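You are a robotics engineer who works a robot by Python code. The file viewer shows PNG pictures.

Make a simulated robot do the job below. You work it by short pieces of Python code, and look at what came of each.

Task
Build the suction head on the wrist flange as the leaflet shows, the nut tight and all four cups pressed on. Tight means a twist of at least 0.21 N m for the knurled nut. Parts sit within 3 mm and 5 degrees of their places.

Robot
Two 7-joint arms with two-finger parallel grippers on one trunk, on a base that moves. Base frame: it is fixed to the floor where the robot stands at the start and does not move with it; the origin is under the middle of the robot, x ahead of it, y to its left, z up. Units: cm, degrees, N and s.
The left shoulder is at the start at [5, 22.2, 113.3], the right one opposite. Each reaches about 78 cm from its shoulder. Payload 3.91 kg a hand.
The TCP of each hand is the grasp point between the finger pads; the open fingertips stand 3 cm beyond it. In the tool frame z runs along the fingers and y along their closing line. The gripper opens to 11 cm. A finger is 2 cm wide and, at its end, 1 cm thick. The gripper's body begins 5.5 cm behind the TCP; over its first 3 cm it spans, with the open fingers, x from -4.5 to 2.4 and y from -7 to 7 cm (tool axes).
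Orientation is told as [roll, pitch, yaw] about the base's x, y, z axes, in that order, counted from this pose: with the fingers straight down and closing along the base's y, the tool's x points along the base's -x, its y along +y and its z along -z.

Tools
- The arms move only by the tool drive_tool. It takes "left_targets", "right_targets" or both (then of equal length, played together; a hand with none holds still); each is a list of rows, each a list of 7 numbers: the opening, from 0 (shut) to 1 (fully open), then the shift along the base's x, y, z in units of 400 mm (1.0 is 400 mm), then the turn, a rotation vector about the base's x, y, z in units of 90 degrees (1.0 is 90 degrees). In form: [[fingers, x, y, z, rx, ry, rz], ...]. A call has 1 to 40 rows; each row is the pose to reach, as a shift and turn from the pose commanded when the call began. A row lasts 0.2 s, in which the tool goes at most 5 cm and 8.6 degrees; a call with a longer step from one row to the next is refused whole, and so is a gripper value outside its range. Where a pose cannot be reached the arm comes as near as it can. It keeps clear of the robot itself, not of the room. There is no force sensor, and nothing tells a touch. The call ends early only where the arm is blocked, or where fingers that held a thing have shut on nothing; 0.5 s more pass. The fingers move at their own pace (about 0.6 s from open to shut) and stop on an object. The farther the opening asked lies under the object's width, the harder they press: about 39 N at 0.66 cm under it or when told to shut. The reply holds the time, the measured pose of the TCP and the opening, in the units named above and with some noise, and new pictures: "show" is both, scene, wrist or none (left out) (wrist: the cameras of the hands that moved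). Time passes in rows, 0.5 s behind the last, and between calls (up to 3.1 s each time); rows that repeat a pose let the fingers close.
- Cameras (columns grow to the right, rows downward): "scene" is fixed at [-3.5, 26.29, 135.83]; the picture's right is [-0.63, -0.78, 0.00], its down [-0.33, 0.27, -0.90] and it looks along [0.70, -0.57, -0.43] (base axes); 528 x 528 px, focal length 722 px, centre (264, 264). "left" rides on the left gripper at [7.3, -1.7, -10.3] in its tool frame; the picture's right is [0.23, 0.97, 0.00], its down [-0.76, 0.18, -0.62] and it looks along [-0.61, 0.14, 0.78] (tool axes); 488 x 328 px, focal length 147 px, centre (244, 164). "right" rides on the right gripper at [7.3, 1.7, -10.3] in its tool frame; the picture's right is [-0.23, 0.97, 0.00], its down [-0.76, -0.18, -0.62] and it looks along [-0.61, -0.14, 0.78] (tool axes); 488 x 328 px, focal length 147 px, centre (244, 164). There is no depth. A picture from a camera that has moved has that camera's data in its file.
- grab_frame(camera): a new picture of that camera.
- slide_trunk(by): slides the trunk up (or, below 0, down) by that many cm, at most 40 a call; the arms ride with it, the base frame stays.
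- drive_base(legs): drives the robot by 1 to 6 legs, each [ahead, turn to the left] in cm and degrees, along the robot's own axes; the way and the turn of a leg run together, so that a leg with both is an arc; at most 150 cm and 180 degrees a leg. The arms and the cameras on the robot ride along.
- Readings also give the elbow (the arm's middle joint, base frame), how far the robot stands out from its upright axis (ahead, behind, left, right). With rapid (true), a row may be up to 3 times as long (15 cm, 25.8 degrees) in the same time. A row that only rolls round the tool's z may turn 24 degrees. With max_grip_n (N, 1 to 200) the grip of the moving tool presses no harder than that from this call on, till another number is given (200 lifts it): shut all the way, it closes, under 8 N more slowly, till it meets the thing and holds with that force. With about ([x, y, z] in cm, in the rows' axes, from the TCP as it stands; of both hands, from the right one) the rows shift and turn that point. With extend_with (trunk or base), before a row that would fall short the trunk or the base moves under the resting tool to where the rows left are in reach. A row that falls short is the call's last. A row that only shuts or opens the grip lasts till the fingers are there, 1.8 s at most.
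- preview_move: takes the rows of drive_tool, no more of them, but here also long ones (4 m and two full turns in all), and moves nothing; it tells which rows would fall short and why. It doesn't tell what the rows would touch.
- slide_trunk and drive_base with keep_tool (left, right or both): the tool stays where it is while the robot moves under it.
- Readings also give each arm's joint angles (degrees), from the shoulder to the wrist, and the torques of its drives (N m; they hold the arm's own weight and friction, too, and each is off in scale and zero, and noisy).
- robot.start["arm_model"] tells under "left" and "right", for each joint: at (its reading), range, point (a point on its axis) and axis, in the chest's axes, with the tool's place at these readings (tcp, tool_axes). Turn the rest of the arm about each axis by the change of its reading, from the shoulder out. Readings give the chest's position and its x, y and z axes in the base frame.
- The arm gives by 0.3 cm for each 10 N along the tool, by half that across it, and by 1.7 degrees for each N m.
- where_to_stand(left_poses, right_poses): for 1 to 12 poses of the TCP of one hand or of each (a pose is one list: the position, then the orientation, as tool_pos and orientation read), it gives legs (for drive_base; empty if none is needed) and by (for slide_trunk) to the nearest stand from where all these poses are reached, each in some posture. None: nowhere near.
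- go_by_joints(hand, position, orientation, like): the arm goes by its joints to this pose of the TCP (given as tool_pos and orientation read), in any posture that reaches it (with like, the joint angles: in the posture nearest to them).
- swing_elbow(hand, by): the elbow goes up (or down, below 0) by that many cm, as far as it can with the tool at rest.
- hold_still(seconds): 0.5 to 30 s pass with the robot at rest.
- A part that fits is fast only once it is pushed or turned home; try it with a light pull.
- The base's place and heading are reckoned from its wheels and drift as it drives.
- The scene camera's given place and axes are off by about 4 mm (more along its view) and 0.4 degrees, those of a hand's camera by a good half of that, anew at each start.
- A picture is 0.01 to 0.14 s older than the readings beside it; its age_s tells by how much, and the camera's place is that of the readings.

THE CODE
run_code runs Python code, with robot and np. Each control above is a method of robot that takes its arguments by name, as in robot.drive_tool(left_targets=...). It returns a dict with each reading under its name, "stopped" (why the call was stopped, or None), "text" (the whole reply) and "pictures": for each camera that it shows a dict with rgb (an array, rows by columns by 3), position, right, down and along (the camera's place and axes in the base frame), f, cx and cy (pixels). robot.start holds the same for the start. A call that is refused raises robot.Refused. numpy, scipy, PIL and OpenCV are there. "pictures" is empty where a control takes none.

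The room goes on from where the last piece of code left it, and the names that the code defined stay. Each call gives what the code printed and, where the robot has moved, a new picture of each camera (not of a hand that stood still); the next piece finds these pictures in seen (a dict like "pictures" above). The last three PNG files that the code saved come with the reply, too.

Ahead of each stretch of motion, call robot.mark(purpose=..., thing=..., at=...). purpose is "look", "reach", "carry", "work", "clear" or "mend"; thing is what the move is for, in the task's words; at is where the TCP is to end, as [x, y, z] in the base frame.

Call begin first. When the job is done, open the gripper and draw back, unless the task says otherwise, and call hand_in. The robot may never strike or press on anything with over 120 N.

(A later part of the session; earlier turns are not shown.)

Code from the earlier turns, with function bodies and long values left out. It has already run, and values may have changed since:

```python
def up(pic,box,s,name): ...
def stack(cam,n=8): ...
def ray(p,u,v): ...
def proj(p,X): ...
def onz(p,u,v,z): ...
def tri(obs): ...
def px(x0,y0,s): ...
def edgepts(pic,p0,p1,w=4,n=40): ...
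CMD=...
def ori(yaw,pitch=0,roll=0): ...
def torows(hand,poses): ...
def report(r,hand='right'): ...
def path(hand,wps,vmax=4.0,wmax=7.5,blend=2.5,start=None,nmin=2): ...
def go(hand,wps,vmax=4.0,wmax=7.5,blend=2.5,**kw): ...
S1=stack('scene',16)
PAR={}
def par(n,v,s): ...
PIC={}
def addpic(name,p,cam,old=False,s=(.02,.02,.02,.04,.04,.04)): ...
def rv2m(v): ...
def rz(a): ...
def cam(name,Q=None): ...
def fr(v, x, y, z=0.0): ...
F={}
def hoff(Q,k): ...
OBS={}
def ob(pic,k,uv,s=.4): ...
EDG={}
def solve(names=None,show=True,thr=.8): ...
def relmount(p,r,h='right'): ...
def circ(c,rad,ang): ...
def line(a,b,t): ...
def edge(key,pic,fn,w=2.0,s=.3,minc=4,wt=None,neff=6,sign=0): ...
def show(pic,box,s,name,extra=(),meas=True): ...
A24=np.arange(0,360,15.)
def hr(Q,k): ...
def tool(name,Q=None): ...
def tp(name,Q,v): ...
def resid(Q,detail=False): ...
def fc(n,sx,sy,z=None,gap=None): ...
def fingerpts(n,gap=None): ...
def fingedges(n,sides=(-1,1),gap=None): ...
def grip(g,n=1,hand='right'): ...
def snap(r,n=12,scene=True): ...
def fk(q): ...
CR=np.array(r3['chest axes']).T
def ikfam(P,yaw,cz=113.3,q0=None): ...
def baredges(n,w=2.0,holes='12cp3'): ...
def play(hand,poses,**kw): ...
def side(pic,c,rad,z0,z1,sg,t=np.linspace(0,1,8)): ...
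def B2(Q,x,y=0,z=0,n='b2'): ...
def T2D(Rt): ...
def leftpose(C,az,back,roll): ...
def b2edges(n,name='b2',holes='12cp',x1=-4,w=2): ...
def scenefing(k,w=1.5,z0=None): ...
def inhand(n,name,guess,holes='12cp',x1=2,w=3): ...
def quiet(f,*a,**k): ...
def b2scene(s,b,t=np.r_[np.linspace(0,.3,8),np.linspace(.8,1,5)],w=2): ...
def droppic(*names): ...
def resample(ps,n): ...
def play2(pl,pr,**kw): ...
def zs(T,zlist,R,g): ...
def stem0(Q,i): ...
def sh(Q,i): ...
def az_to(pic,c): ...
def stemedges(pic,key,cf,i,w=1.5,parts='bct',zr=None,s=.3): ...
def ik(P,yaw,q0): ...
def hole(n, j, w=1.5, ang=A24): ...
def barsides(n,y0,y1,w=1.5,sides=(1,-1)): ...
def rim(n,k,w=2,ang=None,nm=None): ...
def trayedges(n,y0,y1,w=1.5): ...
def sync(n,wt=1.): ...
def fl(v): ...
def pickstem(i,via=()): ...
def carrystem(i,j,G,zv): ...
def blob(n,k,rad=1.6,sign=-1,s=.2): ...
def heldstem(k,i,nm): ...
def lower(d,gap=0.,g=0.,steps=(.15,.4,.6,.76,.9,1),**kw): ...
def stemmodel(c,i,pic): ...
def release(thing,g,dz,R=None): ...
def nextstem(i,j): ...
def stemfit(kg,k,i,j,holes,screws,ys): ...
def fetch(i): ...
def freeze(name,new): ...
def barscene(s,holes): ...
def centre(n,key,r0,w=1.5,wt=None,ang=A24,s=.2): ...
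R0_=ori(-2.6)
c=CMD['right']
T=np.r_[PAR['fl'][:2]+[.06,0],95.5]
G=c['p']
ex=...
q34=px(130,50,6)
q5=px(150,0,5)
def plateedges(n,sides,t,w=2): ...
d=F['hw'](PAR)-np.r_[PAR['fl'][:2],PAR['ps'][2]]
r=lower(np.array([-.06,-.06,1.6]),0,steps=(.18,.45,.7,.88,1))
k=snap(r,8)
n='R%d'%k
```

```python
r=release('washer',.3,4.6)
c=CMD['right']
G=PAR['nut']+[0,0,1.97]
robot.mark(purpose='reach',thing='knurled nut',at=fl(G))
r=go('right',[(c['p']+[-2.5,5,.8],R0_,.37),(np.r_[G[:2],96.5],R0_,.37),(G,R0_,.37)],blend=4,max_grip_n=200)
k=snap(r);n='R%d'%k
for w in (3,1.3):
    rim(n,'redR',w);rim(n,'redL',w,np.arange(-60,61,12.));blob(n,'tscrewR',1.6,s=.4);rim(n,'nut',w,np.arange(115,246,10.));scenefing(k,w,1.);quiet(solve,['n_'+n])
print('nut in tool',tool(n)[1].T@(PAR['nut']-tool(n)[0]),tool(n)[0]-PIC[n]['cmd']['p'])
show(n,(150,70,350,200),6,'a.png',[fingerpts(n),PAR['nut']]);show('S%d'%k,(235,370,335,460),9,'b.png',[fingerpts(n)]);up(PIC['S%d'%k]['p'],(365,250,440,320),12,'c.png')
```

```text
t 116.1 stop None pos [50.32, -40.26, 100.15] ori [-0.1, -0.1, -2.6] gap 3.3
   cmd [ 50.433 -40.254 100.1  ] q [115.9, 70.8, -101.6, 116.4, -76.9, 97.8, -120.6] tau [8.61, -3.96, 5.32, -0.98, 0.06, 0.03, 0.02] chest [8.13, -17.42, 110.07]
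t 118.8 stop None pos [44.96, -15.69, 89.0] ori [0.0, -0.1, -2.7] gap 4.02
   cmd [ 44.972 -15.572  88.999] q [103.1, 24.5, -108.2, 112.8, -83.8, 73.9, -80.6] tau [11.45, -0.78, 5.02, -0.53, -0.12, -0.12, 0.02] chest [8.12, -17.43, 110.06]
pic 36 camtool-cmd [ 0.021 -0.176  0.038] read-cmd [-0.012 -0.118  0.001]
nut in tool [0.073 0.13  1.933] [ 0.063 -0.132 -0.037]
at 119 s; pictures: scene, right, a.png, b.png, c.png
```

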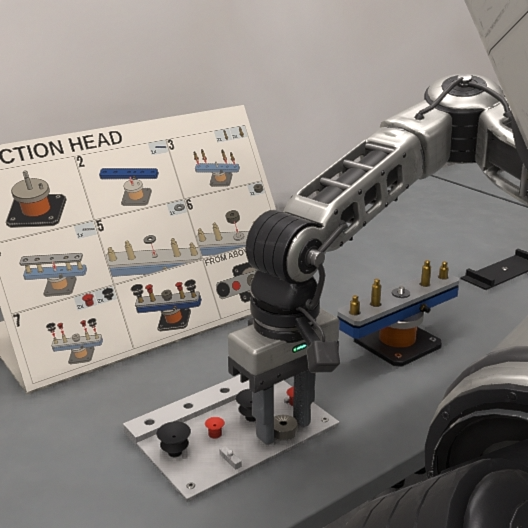

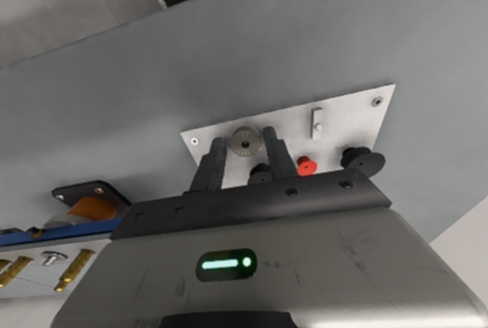

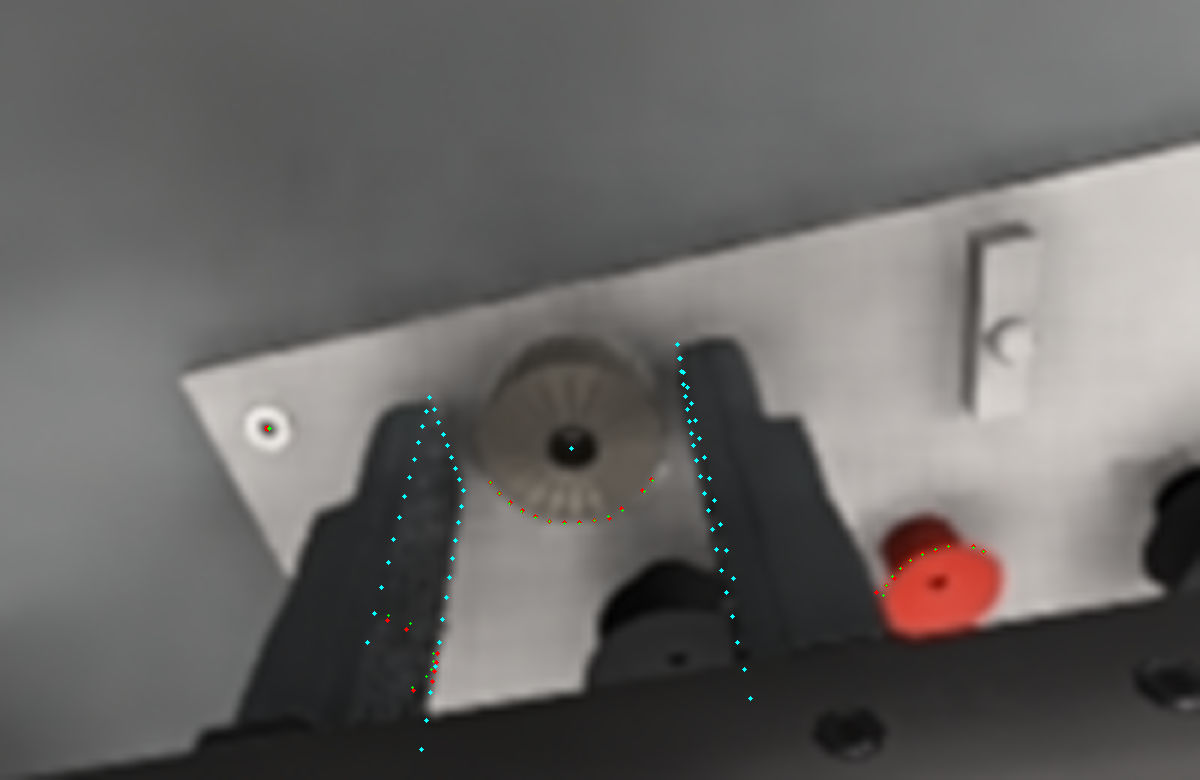

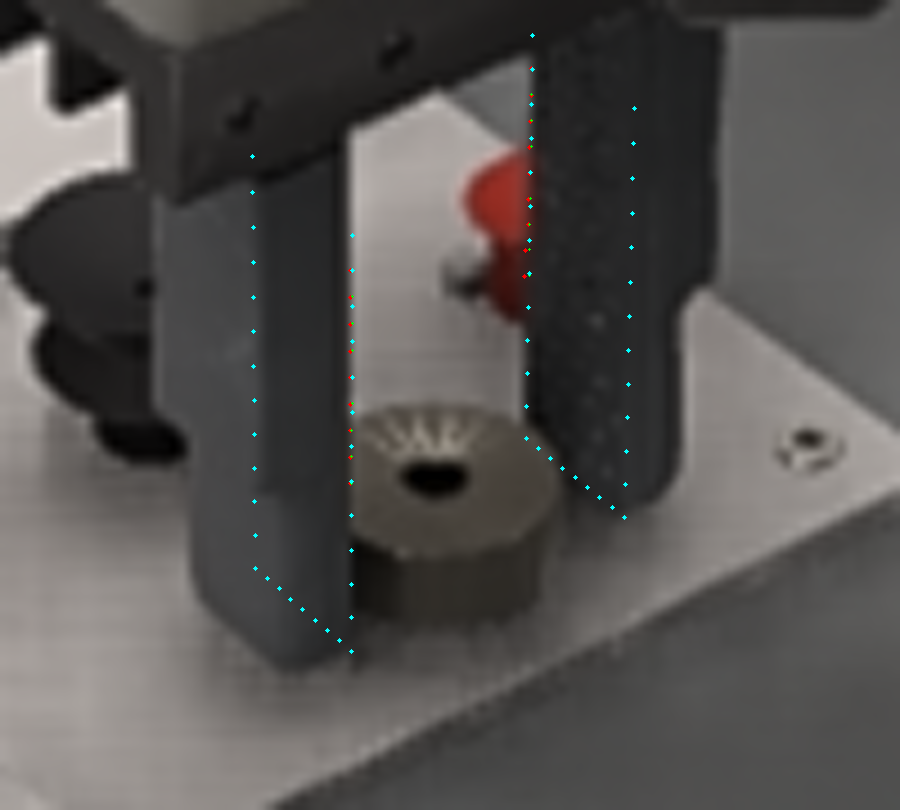

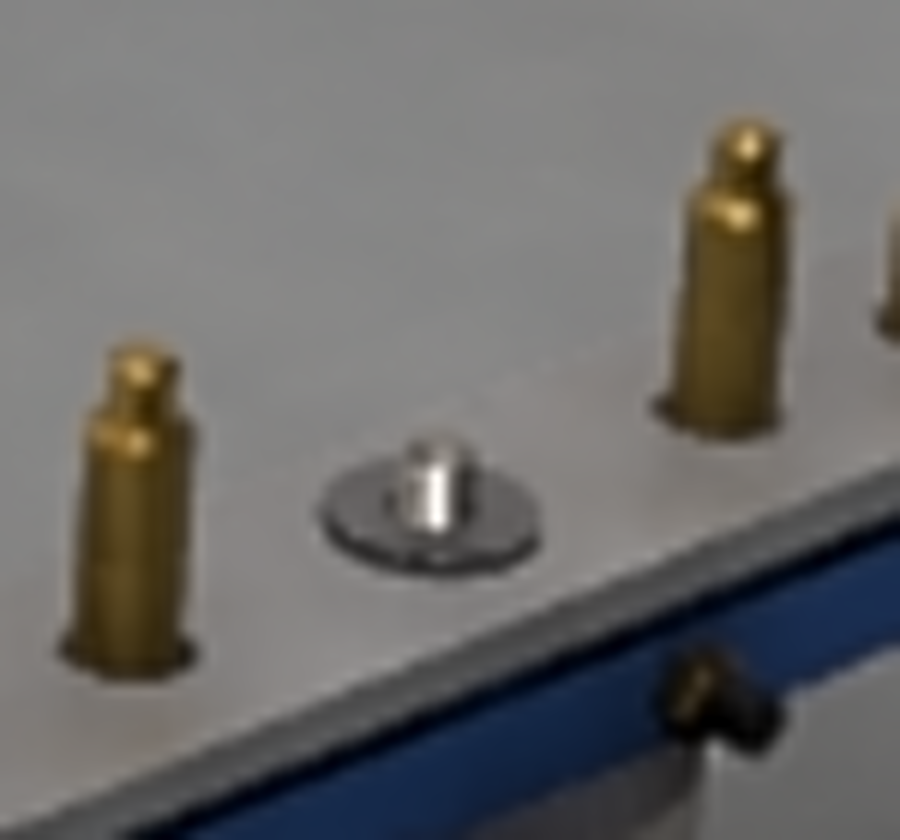

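```python
EDG.pop((n,'rimredR'),None)
c=CMD['right'];G=c['p']+[-.06,.13,0]
r=play('right',[(G,R0_,.33),(G,R0_,0.)])
assert 2.8<r['right_finger_gap']<3.15
T=np.r_[PAR['fl'][:2]+[-.02,.08],96.1];R42=ori(42)
robot.mark(purpose='carry',thing='knurled nut',at=fl(T))
r=play('right',[(G+[0,0,.6],R0_,0.)]+path('right',[(np.r_[G[:2],97.5],ori(5),0),([47,-34,101.5],ori(30),0),(np.r_[T[:2],101.5],ori(40),0),(np.r_[T[:2],97.7],R42,0)],blend=3,start=dict(p=G+[0,0,.6],R=R0_,g=0)))
print([l for l in r['text'].split('\n') if 'allow' in l])
k=snap(r);n='R%d'%k
ex=[circ(tp(n,PAR,[.0,0,1.93]),1.5,A24),circ(tp(n,PAR,[.0,0,1.93]),.4,A24[::2]),line(F['studbase'](PAR),F['studtop'](PAR),np.linspace(.7,1,4))]+[F[x](PAR) for x in('fs1','fs2','fs3','fs4','top1','top2','top3','top4')]
show(n,(130,30,360,200),6,'a.png',ex);show('S%d'%k,(365,245,440,315),14,'b.png',ex)
```

```text
t 119.5 stop None pos [44.85, -15.49, 88.92] ori [0.1, -0.2, -2.7] gap 2.9
   cmd [ 44.912 -15.442  88.999] q [103.0, 24.3, -108.2, 112.8, -83.9, 73.9, -80.4] tau [11.36, -0.67, 5.04, -0.24, 0.06, -0.06, -0.02] chest [8.13, -17.42, 110.06]
t 122.5 stop None pos [50.12, -40.36, 97.57] ori [0.1, 0.0, 41.9] gap 2.9
   cmd [ 50.274 -40.234  97.7  ] q [111.4, 71.8, -101.1, 118.1, -79.8, 95.1, -164.7] tau [8.03, -3.47, 5.18, -0.85, 0.08, -0.04, -0.06] chest [8.1, -17.39, 109.96]
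["right joints allow a turn about the tool's z of: [330.0, 0.0]"]
pic 37 camtool-cmd [-0.048  0.065 -0.132] read-cmd [-0.154 -0.126 -0.13 ]
at 123 s; pictures: scene, right, a.png, b.png
```

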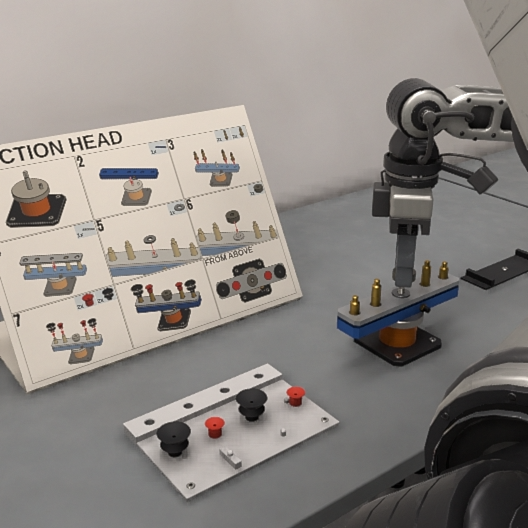

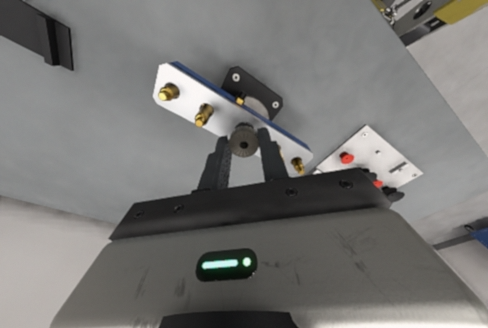

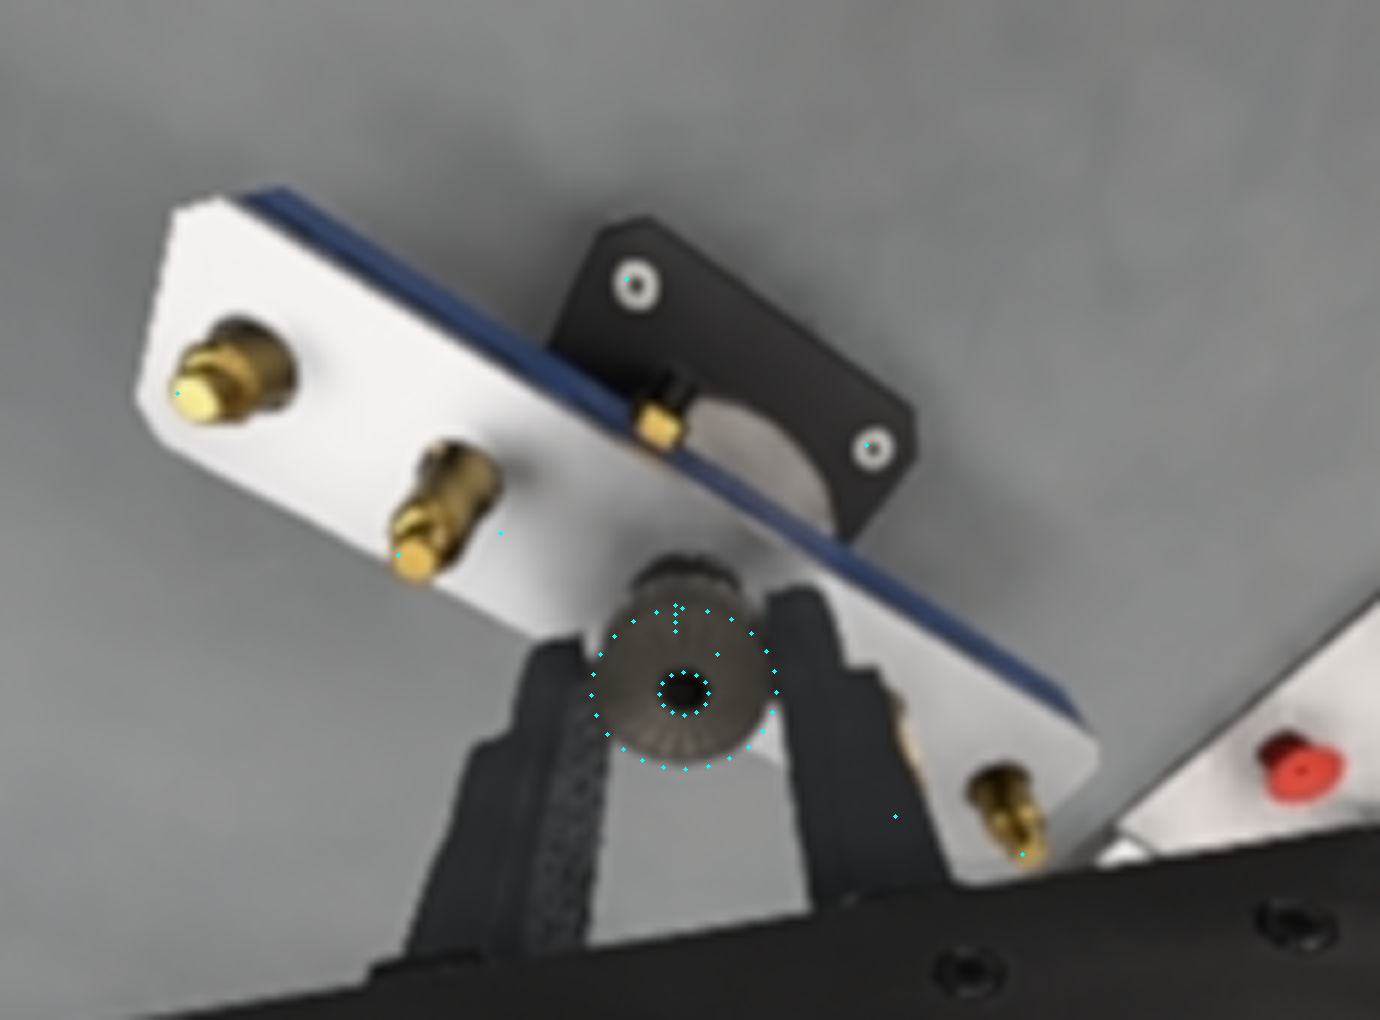

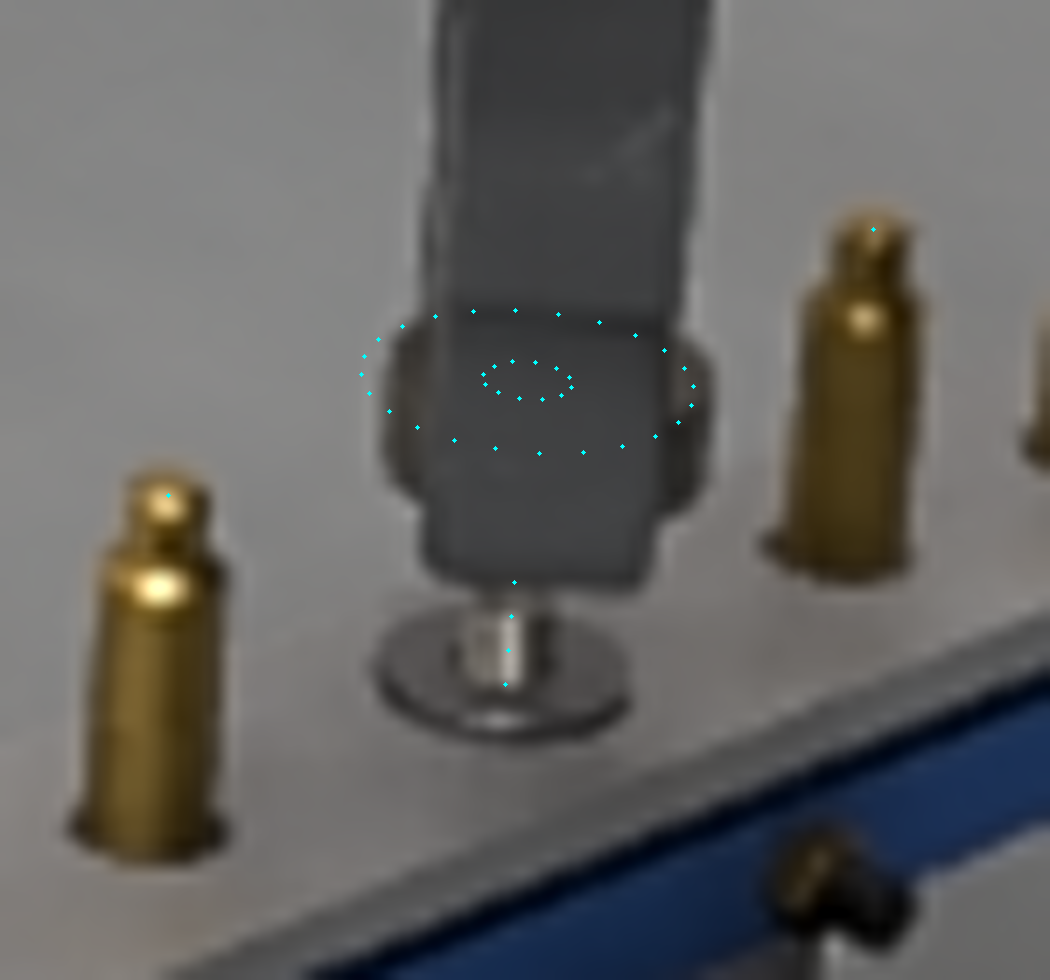

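```python
n='R37';q37=px(130,30,6)
for k_,uv in dict(fs3=q37(637,285),fs2=q37(873,449),top4=q37(194,398),top3=q37(413,561),top1=q37(1031,857)).items(): ob(n,k_,uv,.25 if k_!='top1' else .5)
par('hn',[0,0,1.93],[.06,.02,.06]);F['hn']=lambda Q:tp('R37',Q,Q['hn']);ob(n,'hn',q37(685,692),.25)
quiet(solve,['n_R37','hn'])
for w in (2,1.2):
    plateedges(n,(-1,),np.r_[np.linspace(0.02,.3,6),np.linspace(.7,.98,6)],w);plateedges(n,(1,),np.linspace(.8,.98,6),w)
    edge('hnr',n,lambda Q:circ(F['hn'](Q),Q['rad'][2],az_to('R37',PAR['fl'])+np.arange(140,221,10.)),w=w,neff=3)
    for sg in (1,-1): edge('hns%d'%sg,'S37',lambda Q,sg=sg:side('S37',F['hn'](Q),Q['rad'][2],F['hn'](Q)[2]-.15,F['hn'](Q)[2]-.8,sg),w=w,neff=3,s=.2)
    quiet(solve,['n_R37','hn'])
solve(show=['ps','fl','fldim','n_R37','toph','top1','top2','top3','top4','hn','c_right'],thr=.8)
d=F['hn'](PAR)-[0,0,1.52]-F['studtop'](PAR);print('nut bottom - stud top',d,tool(n)[0],tool(n)[0]-PIC[n]['cmd']['p'],T2D(tool(n)[1]).as_euler('xyz',degrees=True))
print(PAR['nut'][2]-PAR['tray'][2])
up(PIC['S37']['p'],(200,385,320,475),9,'a.png');up(S1,(205,195,265,250),16,'b.png')
```

```text
c_right [-0.02   0.129 -0.016  0.336  0.034 -0.059 -0.172] +- [0.021 0.023 0.032 0.055 0.05  0.04  0.154]
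fl [ 50.286 -40.301  89.95   -2.718] +- [0.015 0.018 0.026 0.102]
fldim [3.302 3.982 3.544 2.002 0.939] +- [0.006 0.024 0.046 0.009 0.048]
ps [ 50.32  -40.315  92.406  -2.591] +- [0.018 0.05  0.027 0.092]
toph [3.28  4.435] +- [0.045 0.042]
top1 [ 50.725 -32.081] +- [0.021 0.024]
top2 [ 50.539 -35.694] +- [0.021 0.023]
top3 [ 50.11  -44.914] +- [0.027 0.028]
top4 [ 49.893 -48.485] +- [0.028 0.034]
n_R37 [ 0.009 -0.167  0.038 -0.04   0.005 -0.025] +- [0.03  0.033 0.034 0.071 0.069 0.066]
hn [0.086 0.009 1.915] +- [0.019 0.015 0.038]
rms 0.26551808232628005 big {('S16', 'f2'): np.float64(0.9), ('S16', 'f3'): np.float64(0.91)}
nut bottom - stud top [-0.12  -0.107  0.676] [ 50.235 -40.355  97.606] [-0.039 -0.121 -0.094] [-0.035  0.047 41.885]
1.543167445131857
at 123 s; pictures: a.png, b.png
```

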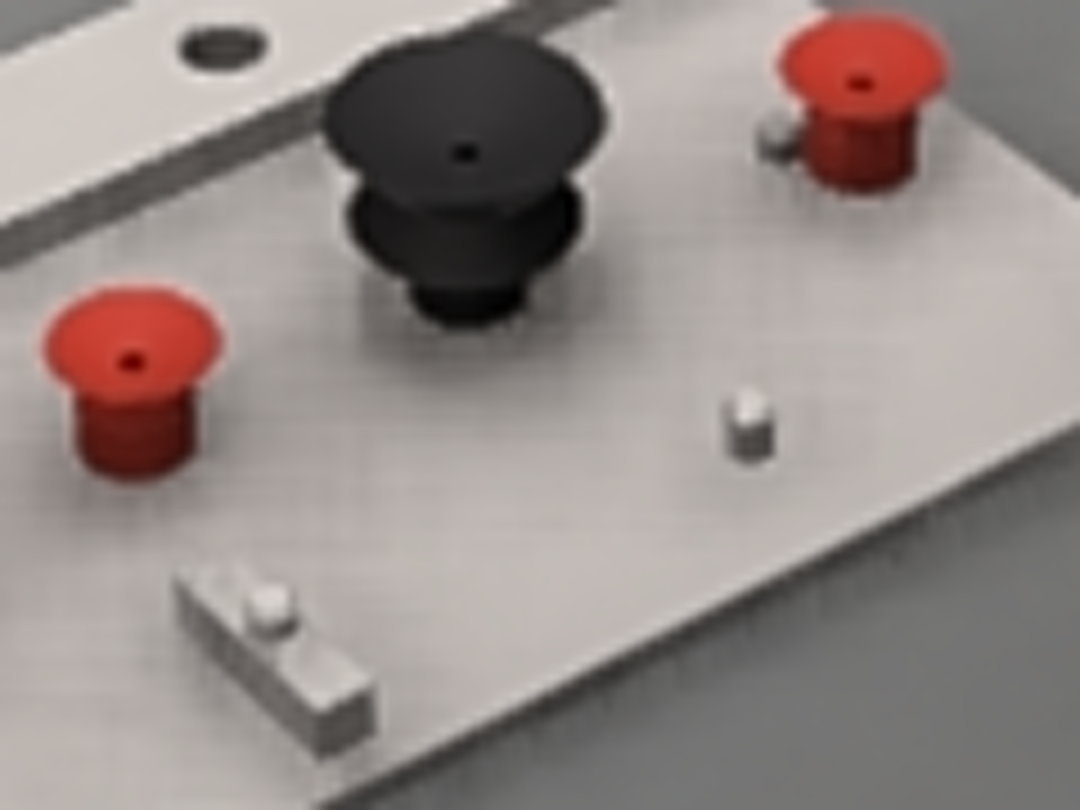

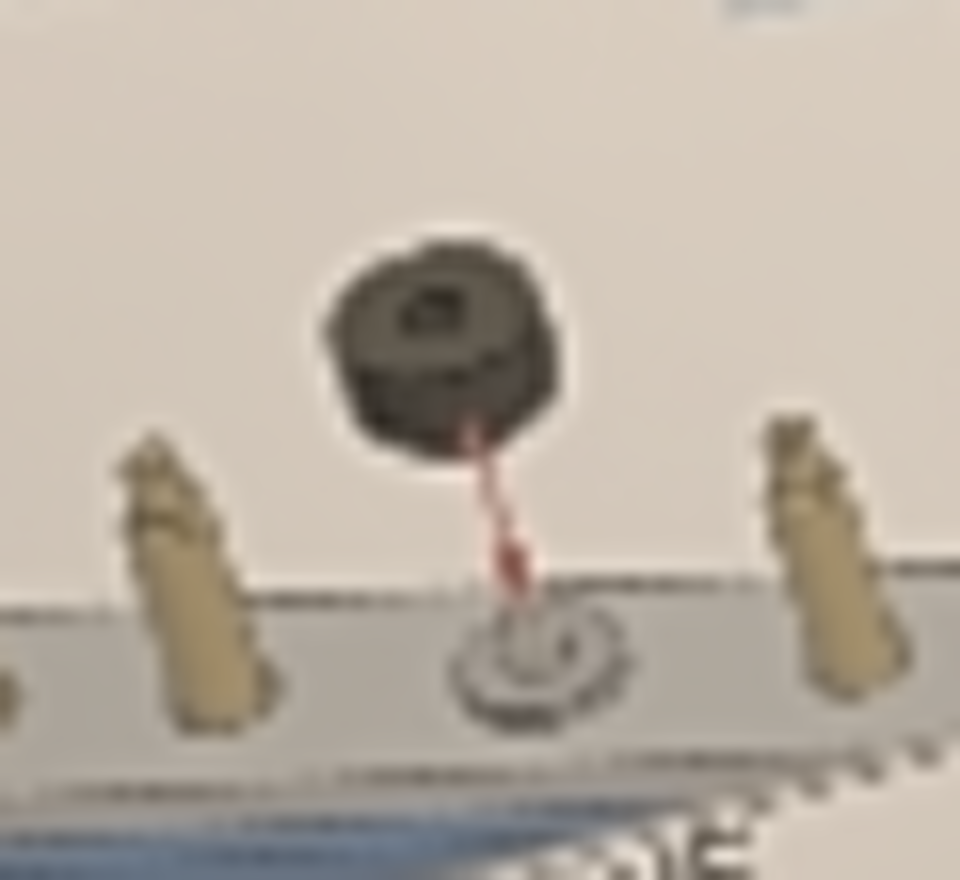

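```python
def force(r1,r0):
    q=np.array(r1['right_joint angles']);p,R,_=fk(q);p=p+R[:,2]*3
    J=[]
    for i in range(6):
        dq=np.zeros(7);dq[i]=.01;p2_,R2_,_=fk(q+dq);J.append(CR@(p2_+R2_[:,2]*3-p)/100/np.radians(.01))
    J=np.array(J);dt=(np.array(r1['right_joint torques'])-np.array(r0['right_joint torques']))[:6];w=1/np.array([.4,.4,.2,.25,.07,.07])
    return np.linalg.lstsq(J*w[:,None],-dt*w,rcond=None)[0]
sync('R37');r37=r
c=CMD['right'];p0=c['p'].copy()
robot.mark(purpose='carry',thing='knurled nut',at=fl(p0+[.12,.11,-1.1]))
r=play('right',[(p0+[.12,.105,-dz],R42,0.) for dz in (.15,.4,.65,.85,1.0,1.1)])
print('F',force(r,r37))
def locate(k,scr=('fs1','fs2','fs3','fs4'),w=2.5):
    n='R%d'%k;C=cam(n);p,R=tool(n)
    def vis(X):
        u,v=proj(C,X);return 5<u<483 and 5<v<122+(244-u)*.17+(30 if abs(u-244)>55 else 0)
    for ww in (w,1.2):
        for s in scr:
            X=F[s](PAR);t=(92.4-X[2])/(C['position'][2]-X[2]);Y=X+t*(C['position']-X)
            loc=rz(2.7)@(Y-PAR['fl'][:3]);l0=rz(2.7)@(X-PAR['fl'][:3])
            if vis(X) and loc[0]*np.sign(l0[0])>2.6 and (C['position']-PAR['fl'][:3])[:2]@(X-PAR['fl'][:3])[:2]>-5: blob(n,s,1.3)
        for sx in (1,-1):
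            t=np.array([t for t in np.linspace(0,1,40) if vis(fr(PAR['ps'],sx*2,8.7-17.4*t))])
            if len(t)>3: plateedges(n,(sx,),t,ww)
        quiet(solve,['n_'+n])
    print(n,'tool',tool(n)[0],'tool-cmd',tool(n)[0]-PIC[n]['cmd']['p'],[x[1] for x in OBS if x[0]==n])
k=snap(r);locate(k);n='R%d'%k
ex=[circ(tp(n,PAR,PAR['hn']),1.5,A24),circ(tp(n,PAR,PAR['hn']),.4,A24[::2])]
show(n,(130,30,360,200),5,'a.png',ex);show('S%d'%k,(365,245,440,315),12,'b.png',ex)
```

```text
sync [-0.039 -0.121 -0.094]
t 123.9 stop None pos [50.38, -40.12, 96.65] ori [0.1, -0.1, 41.9] gap 2.9
   cmd [ 50.355 -40.25   96.506] q [110.1, 71.7, -101.6, 118.1, -80.9, 93.7, -164.6] tau [7.94, -2.32, 5.1, -0.75, -0.36, 0.17, -0.06] chest [8.08, -17.37, 109.96]
F [-0.967  1.851  0.377]
pic 38 camtool-cmd [ 0.061 -0.006  0.116] read-cmd [0.025 0.13  0.144]
R38 tool [ 50.371 -40.252  96.643] tool-cmd [ 0.016 -0.002  0.138] ['fs2', 'fs3']
at 124 s; pictures: scene, right, a.png, b.png
```

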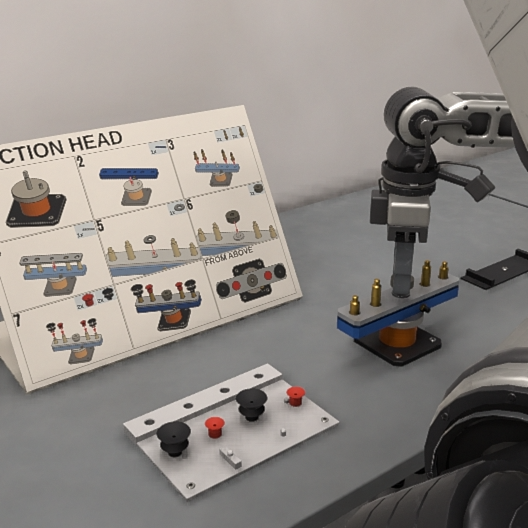

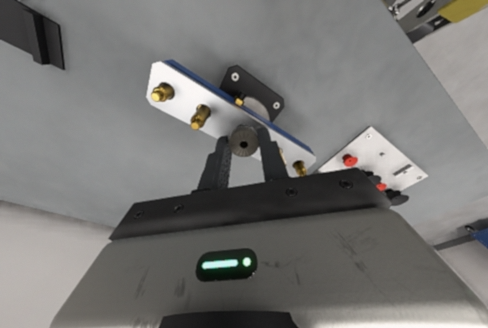

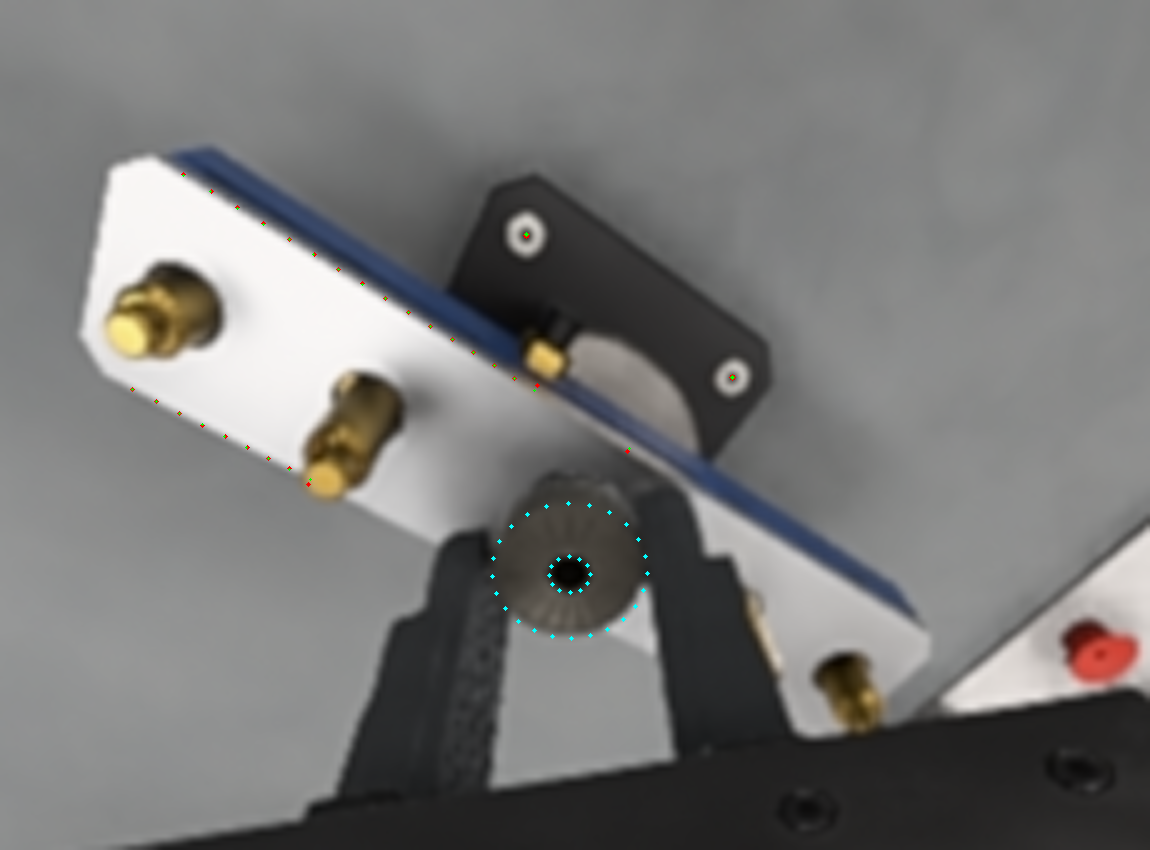

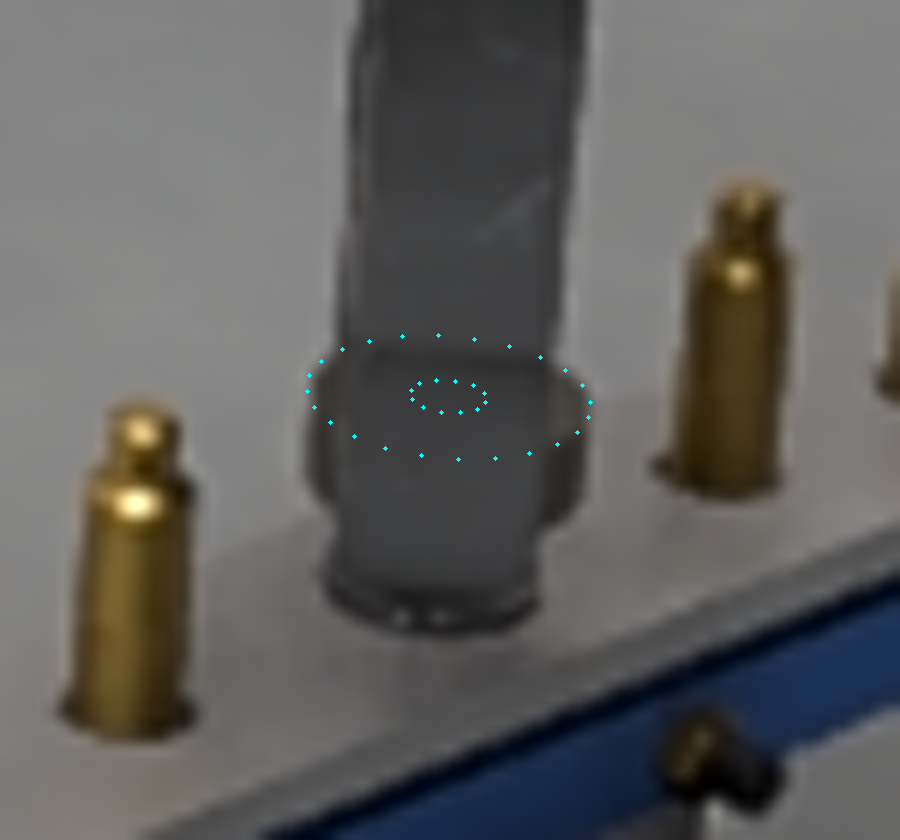

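```python
def turnposes(y0,y1,dz,g,ecc=0.,start=None,step=22.):
    c=CMD['right'] if start is None else start
    n=2
    while True:
        w=np.minimum(1,np.minimum((np.arange(n)+1)/2.5,(n-np.arange(n))/2.5))
        if w.sum()*step>=abs(y1-y0): break
        n+=1
    s=np.cumsum(w)/w.sum();ax=c['p']+rz(y0)@[-ecc,0,0]
    dz=np.array([0,0,dz]) if np.isscalar(dz) else np.array(dz)
    return [(ax-rz(y0+t*(y1-y0))@[-ecc,0,0]+t*dz,c['R']*ori(t*(y1-y0)),g) for t in s]
c=CMD['right']
robot.mark(purpose='work',thing='knurled nut (screw it on)',at=fl(c['p']+[0,0,-.25]))
r=play('right',turnposes(42,-283,-.22,0.,.07))
print('F',force(r,r37))
def nutcheck(r,pics=True):
    k=snap(r);locate(k);n='R%d'%k
    nm='hn%d'%k;par(nm,[0,0,1.93],[.15,.03,.3]);F[nm]=lambda Q:tp(n,Q,Q[nm])
    blob(n,nm,4.5,s=.25)
    p,R=tool(n);o,d_=ray(cam(n),*OBS[(n,nm)][0]);ax=PAR['fl'][:2]
    t=((ax-o[:2])@d_[:2])/(d_[:2]@d_[:2]);X=o+t*d_
    print('nut top on stud axis',X,'in tool',R.T@(X-p),'px',OBS[(n,nm)][0]);OBS.pop((n,nm));PAR.pop(nm)
    ex=[circ(np.r_[ax,X[2]],1.5,A24),circ(np.r_[ax,X[2]],.4,A24[::2])]
    if pics: show(n,(130,30,360,200),5,'a.png',ex);show('S%d'%k,(365,245,440,315),12,'b.png',ex)
    return k,X
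k,X=nutcheck(r)
```

```text
t 127.7 stop None pos [50.3, -40.06, 96.51] ori [0.1, -0.1, 76.6] gap 2.9
   cmd [ 50.319 -40.229  96.286] q [115.3, 71.3, -108.3, 118.4, -80.2, 91.2, 160.5] tau [7.57, -4.53, 5.0, -0.24, -0.03, -0.63, 0.02] chest [8.05, -17.34, 110.23]
F [-1.676 -2.214  2.644]
pic 39 camtool-cmd [0.004 0.107 0.326] read-cmd [-0.019  0.169  0.224]
R39 tool [ 50.309 -40.182  96.549] tool-cmd [-0.01   0.046  0.263] ['fs3']
nut top on stud axis [ 50.25  -40.283  94.603] in tool [0.115 0.032 1.946] px [244.114 144.548]
at 128 s; pictures: scene, right, a.png, b.png
```

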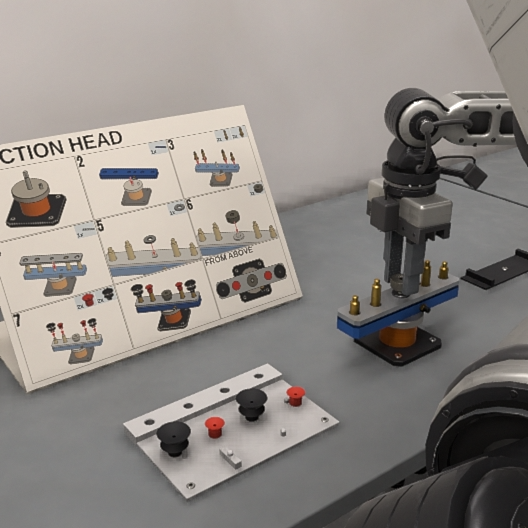

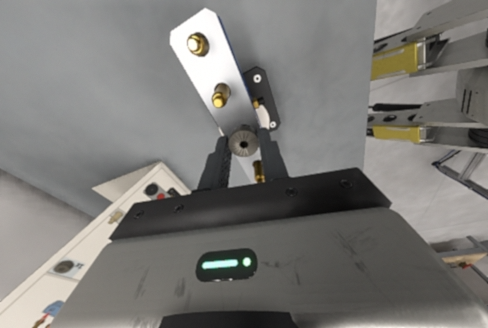

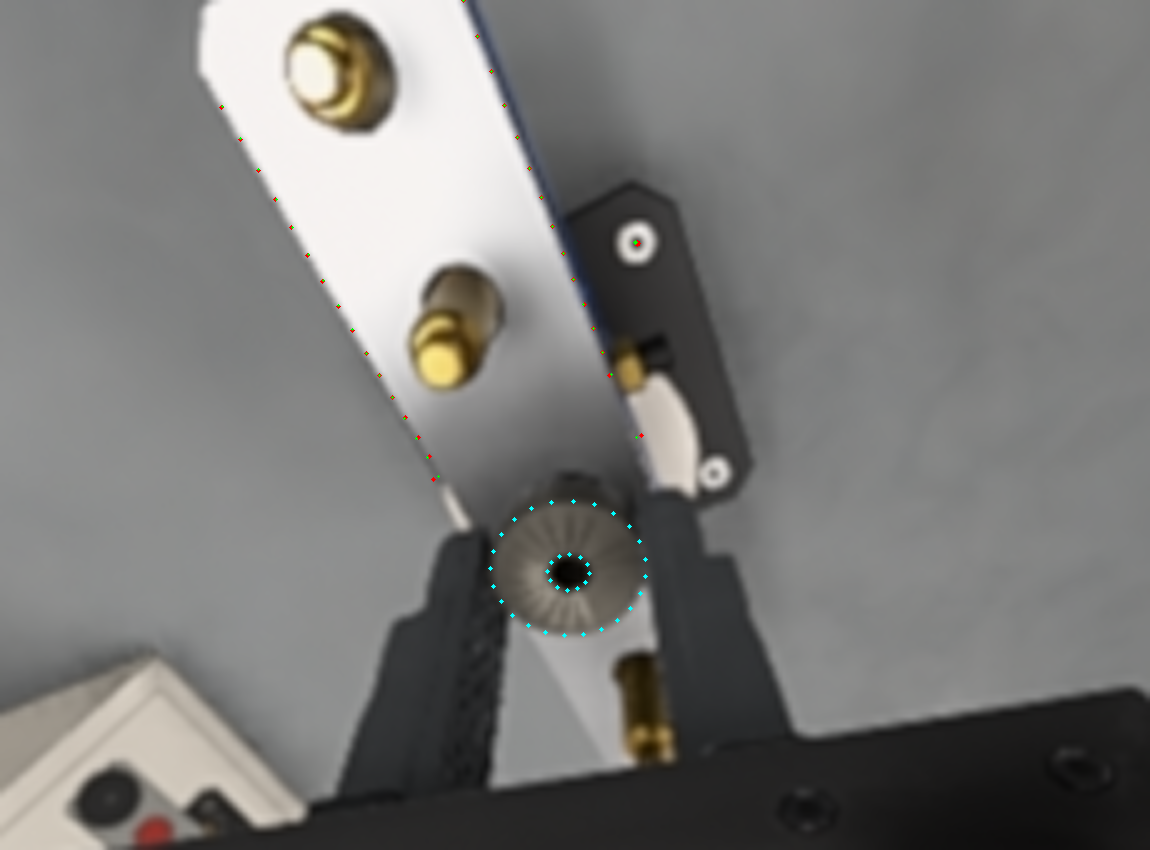

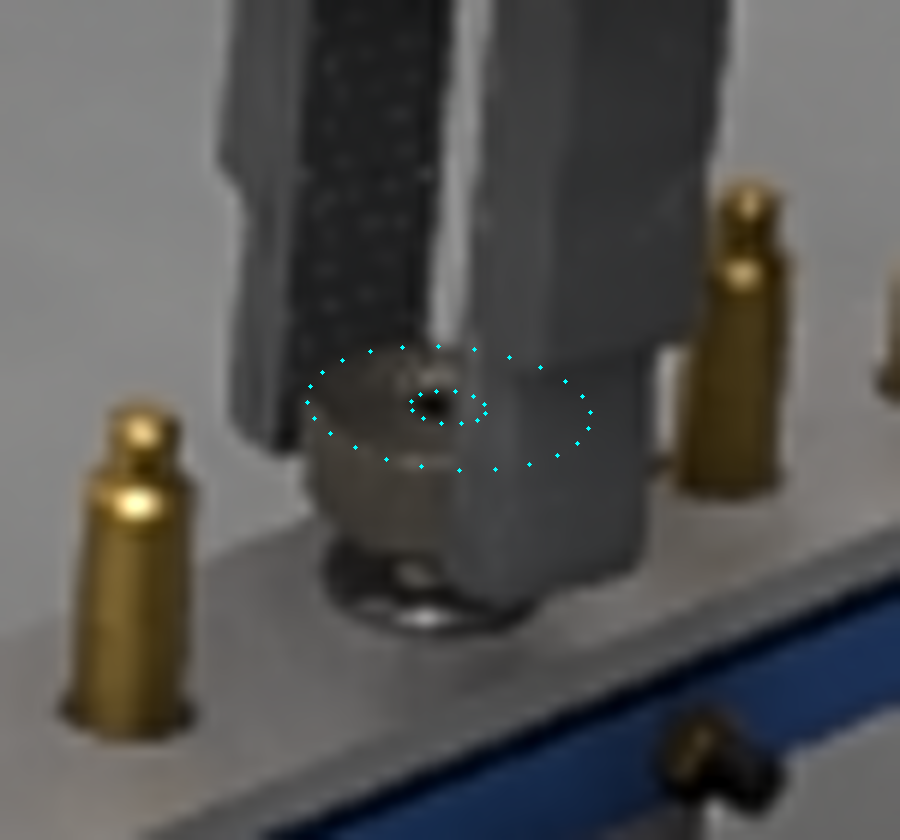

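```python
AX=PAR['fl'][:2].copy()
def stroke(back=325,fwd=325,**kw):
    c=CMD['right'];s0=dict(c,g=.35)
    d=np.r_[AX-c['p'][:2],0]
    ps=[(c['p'],c['R'],.35)]+turnposes(0,back,d,.35,start=s0,step=23.5)
    s1=dict(p=ps[-1][0],R=ps[-1][1],g=0.)
    ps+=[(s1['p'],s1['R'],0.)]+turnposes(0,-fwd,-.125*fwd/360,0.,start=s1,step=23.5)
    robot.mark(purpose='work',thing='knurled nut (screw it on)',at=fl(ps[-1][0]))
    r=play('right',ps,**kw);print('F',force(r,r37));return r
r=stroke();k,X=nutcheck(r)
```

```text
t 135.9 stop None pos [50.22, -40.22, 96.37] ori [0.1, -0.2, 76.7] gap 2.9
   cmd [ 50.286 -40.301  96.173] q [115.7, 71.4, -109.1, 118.5, -80.2, 90.8, 160.4] tau [8.13, -3.75, 5.17, -0.47, -0.2, 0.12, 0.01] chest [8.19, -17.28, 110.1]
F [-0.447  1.073 -0.046]
pic 40 camtool-cmd [0.153 0.069 0.157] read-cmd [-0.066  0.081  0.197]
R40 tool [ 50.302 -40.223  96.305] tool-cmd [0.016 0.078 0.132] ['fs3']
nut top on stud axis [ 50.261 -40.289  94.467] in tool [0.081 0.019 1.838] px [244.064 145.448]
at 136 s; pictures: scene, a.png, b.png
```

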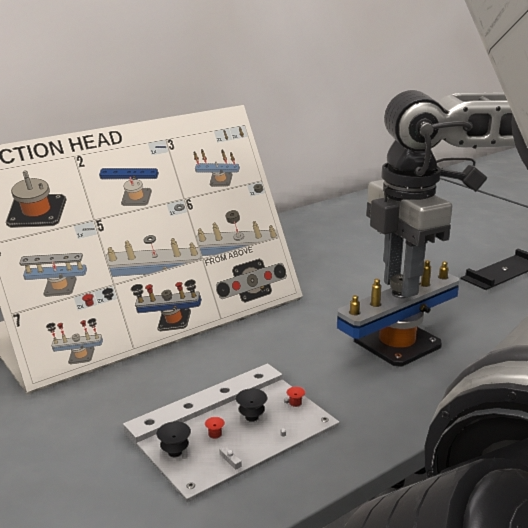

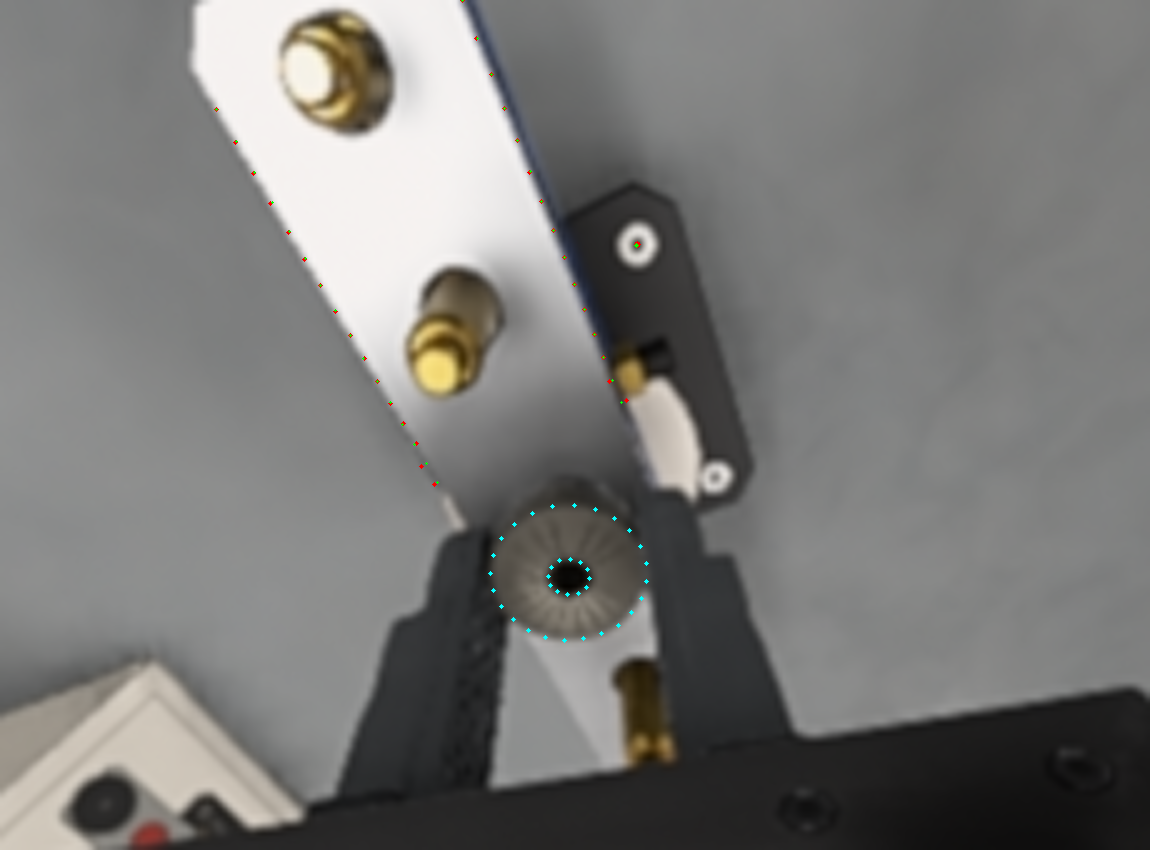

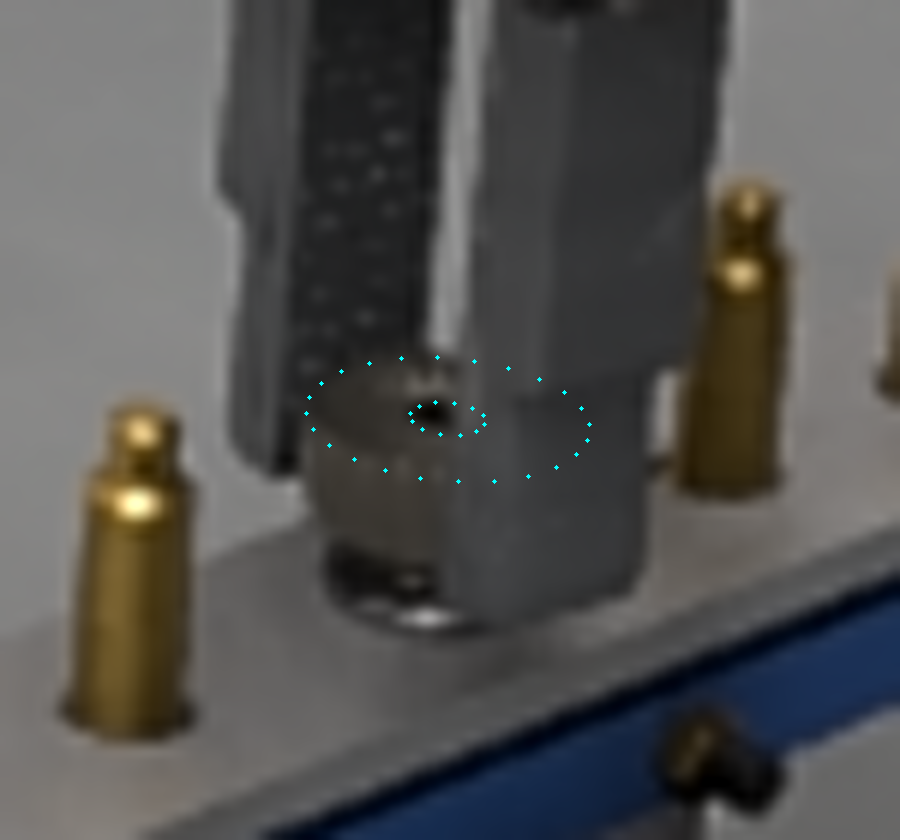

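```python
r=stroke(max_grip_n=16);k,X=nutcheck(r)
```

```text
t 144.1 stop None pos [50.17, -40.3, 96.13] ori [0.1, 0.1, 76.6] gap 2.93
   cmd [ 50.286 -40.301  96.06 ] q [114.2, 71.4, -107.8, 118.5, -80.8, 91.2, 160.5] tau [7.88, -2.94, 5.42, -1.16, -0.57, -0.08, 0.01] chest [8.18, -17.34, 110.13]
F [-2.419  1.351  0.443]
pic 41 camtool-cmd [-0.012  0.191  0.14 ] read-cmd [-0.116  0.001  0.07 ]
R41 tool [ 50.308 -40.249  96.179] tool-cmd [0.022 0.052 0.119] ['fs3']
nut top on stud axis [ 50.275 -40.296  94.363] in tool [0.049 0.016 1.817] px [244.114 145.848]
at 144 s; pictures: scene, a.png, b.png
```

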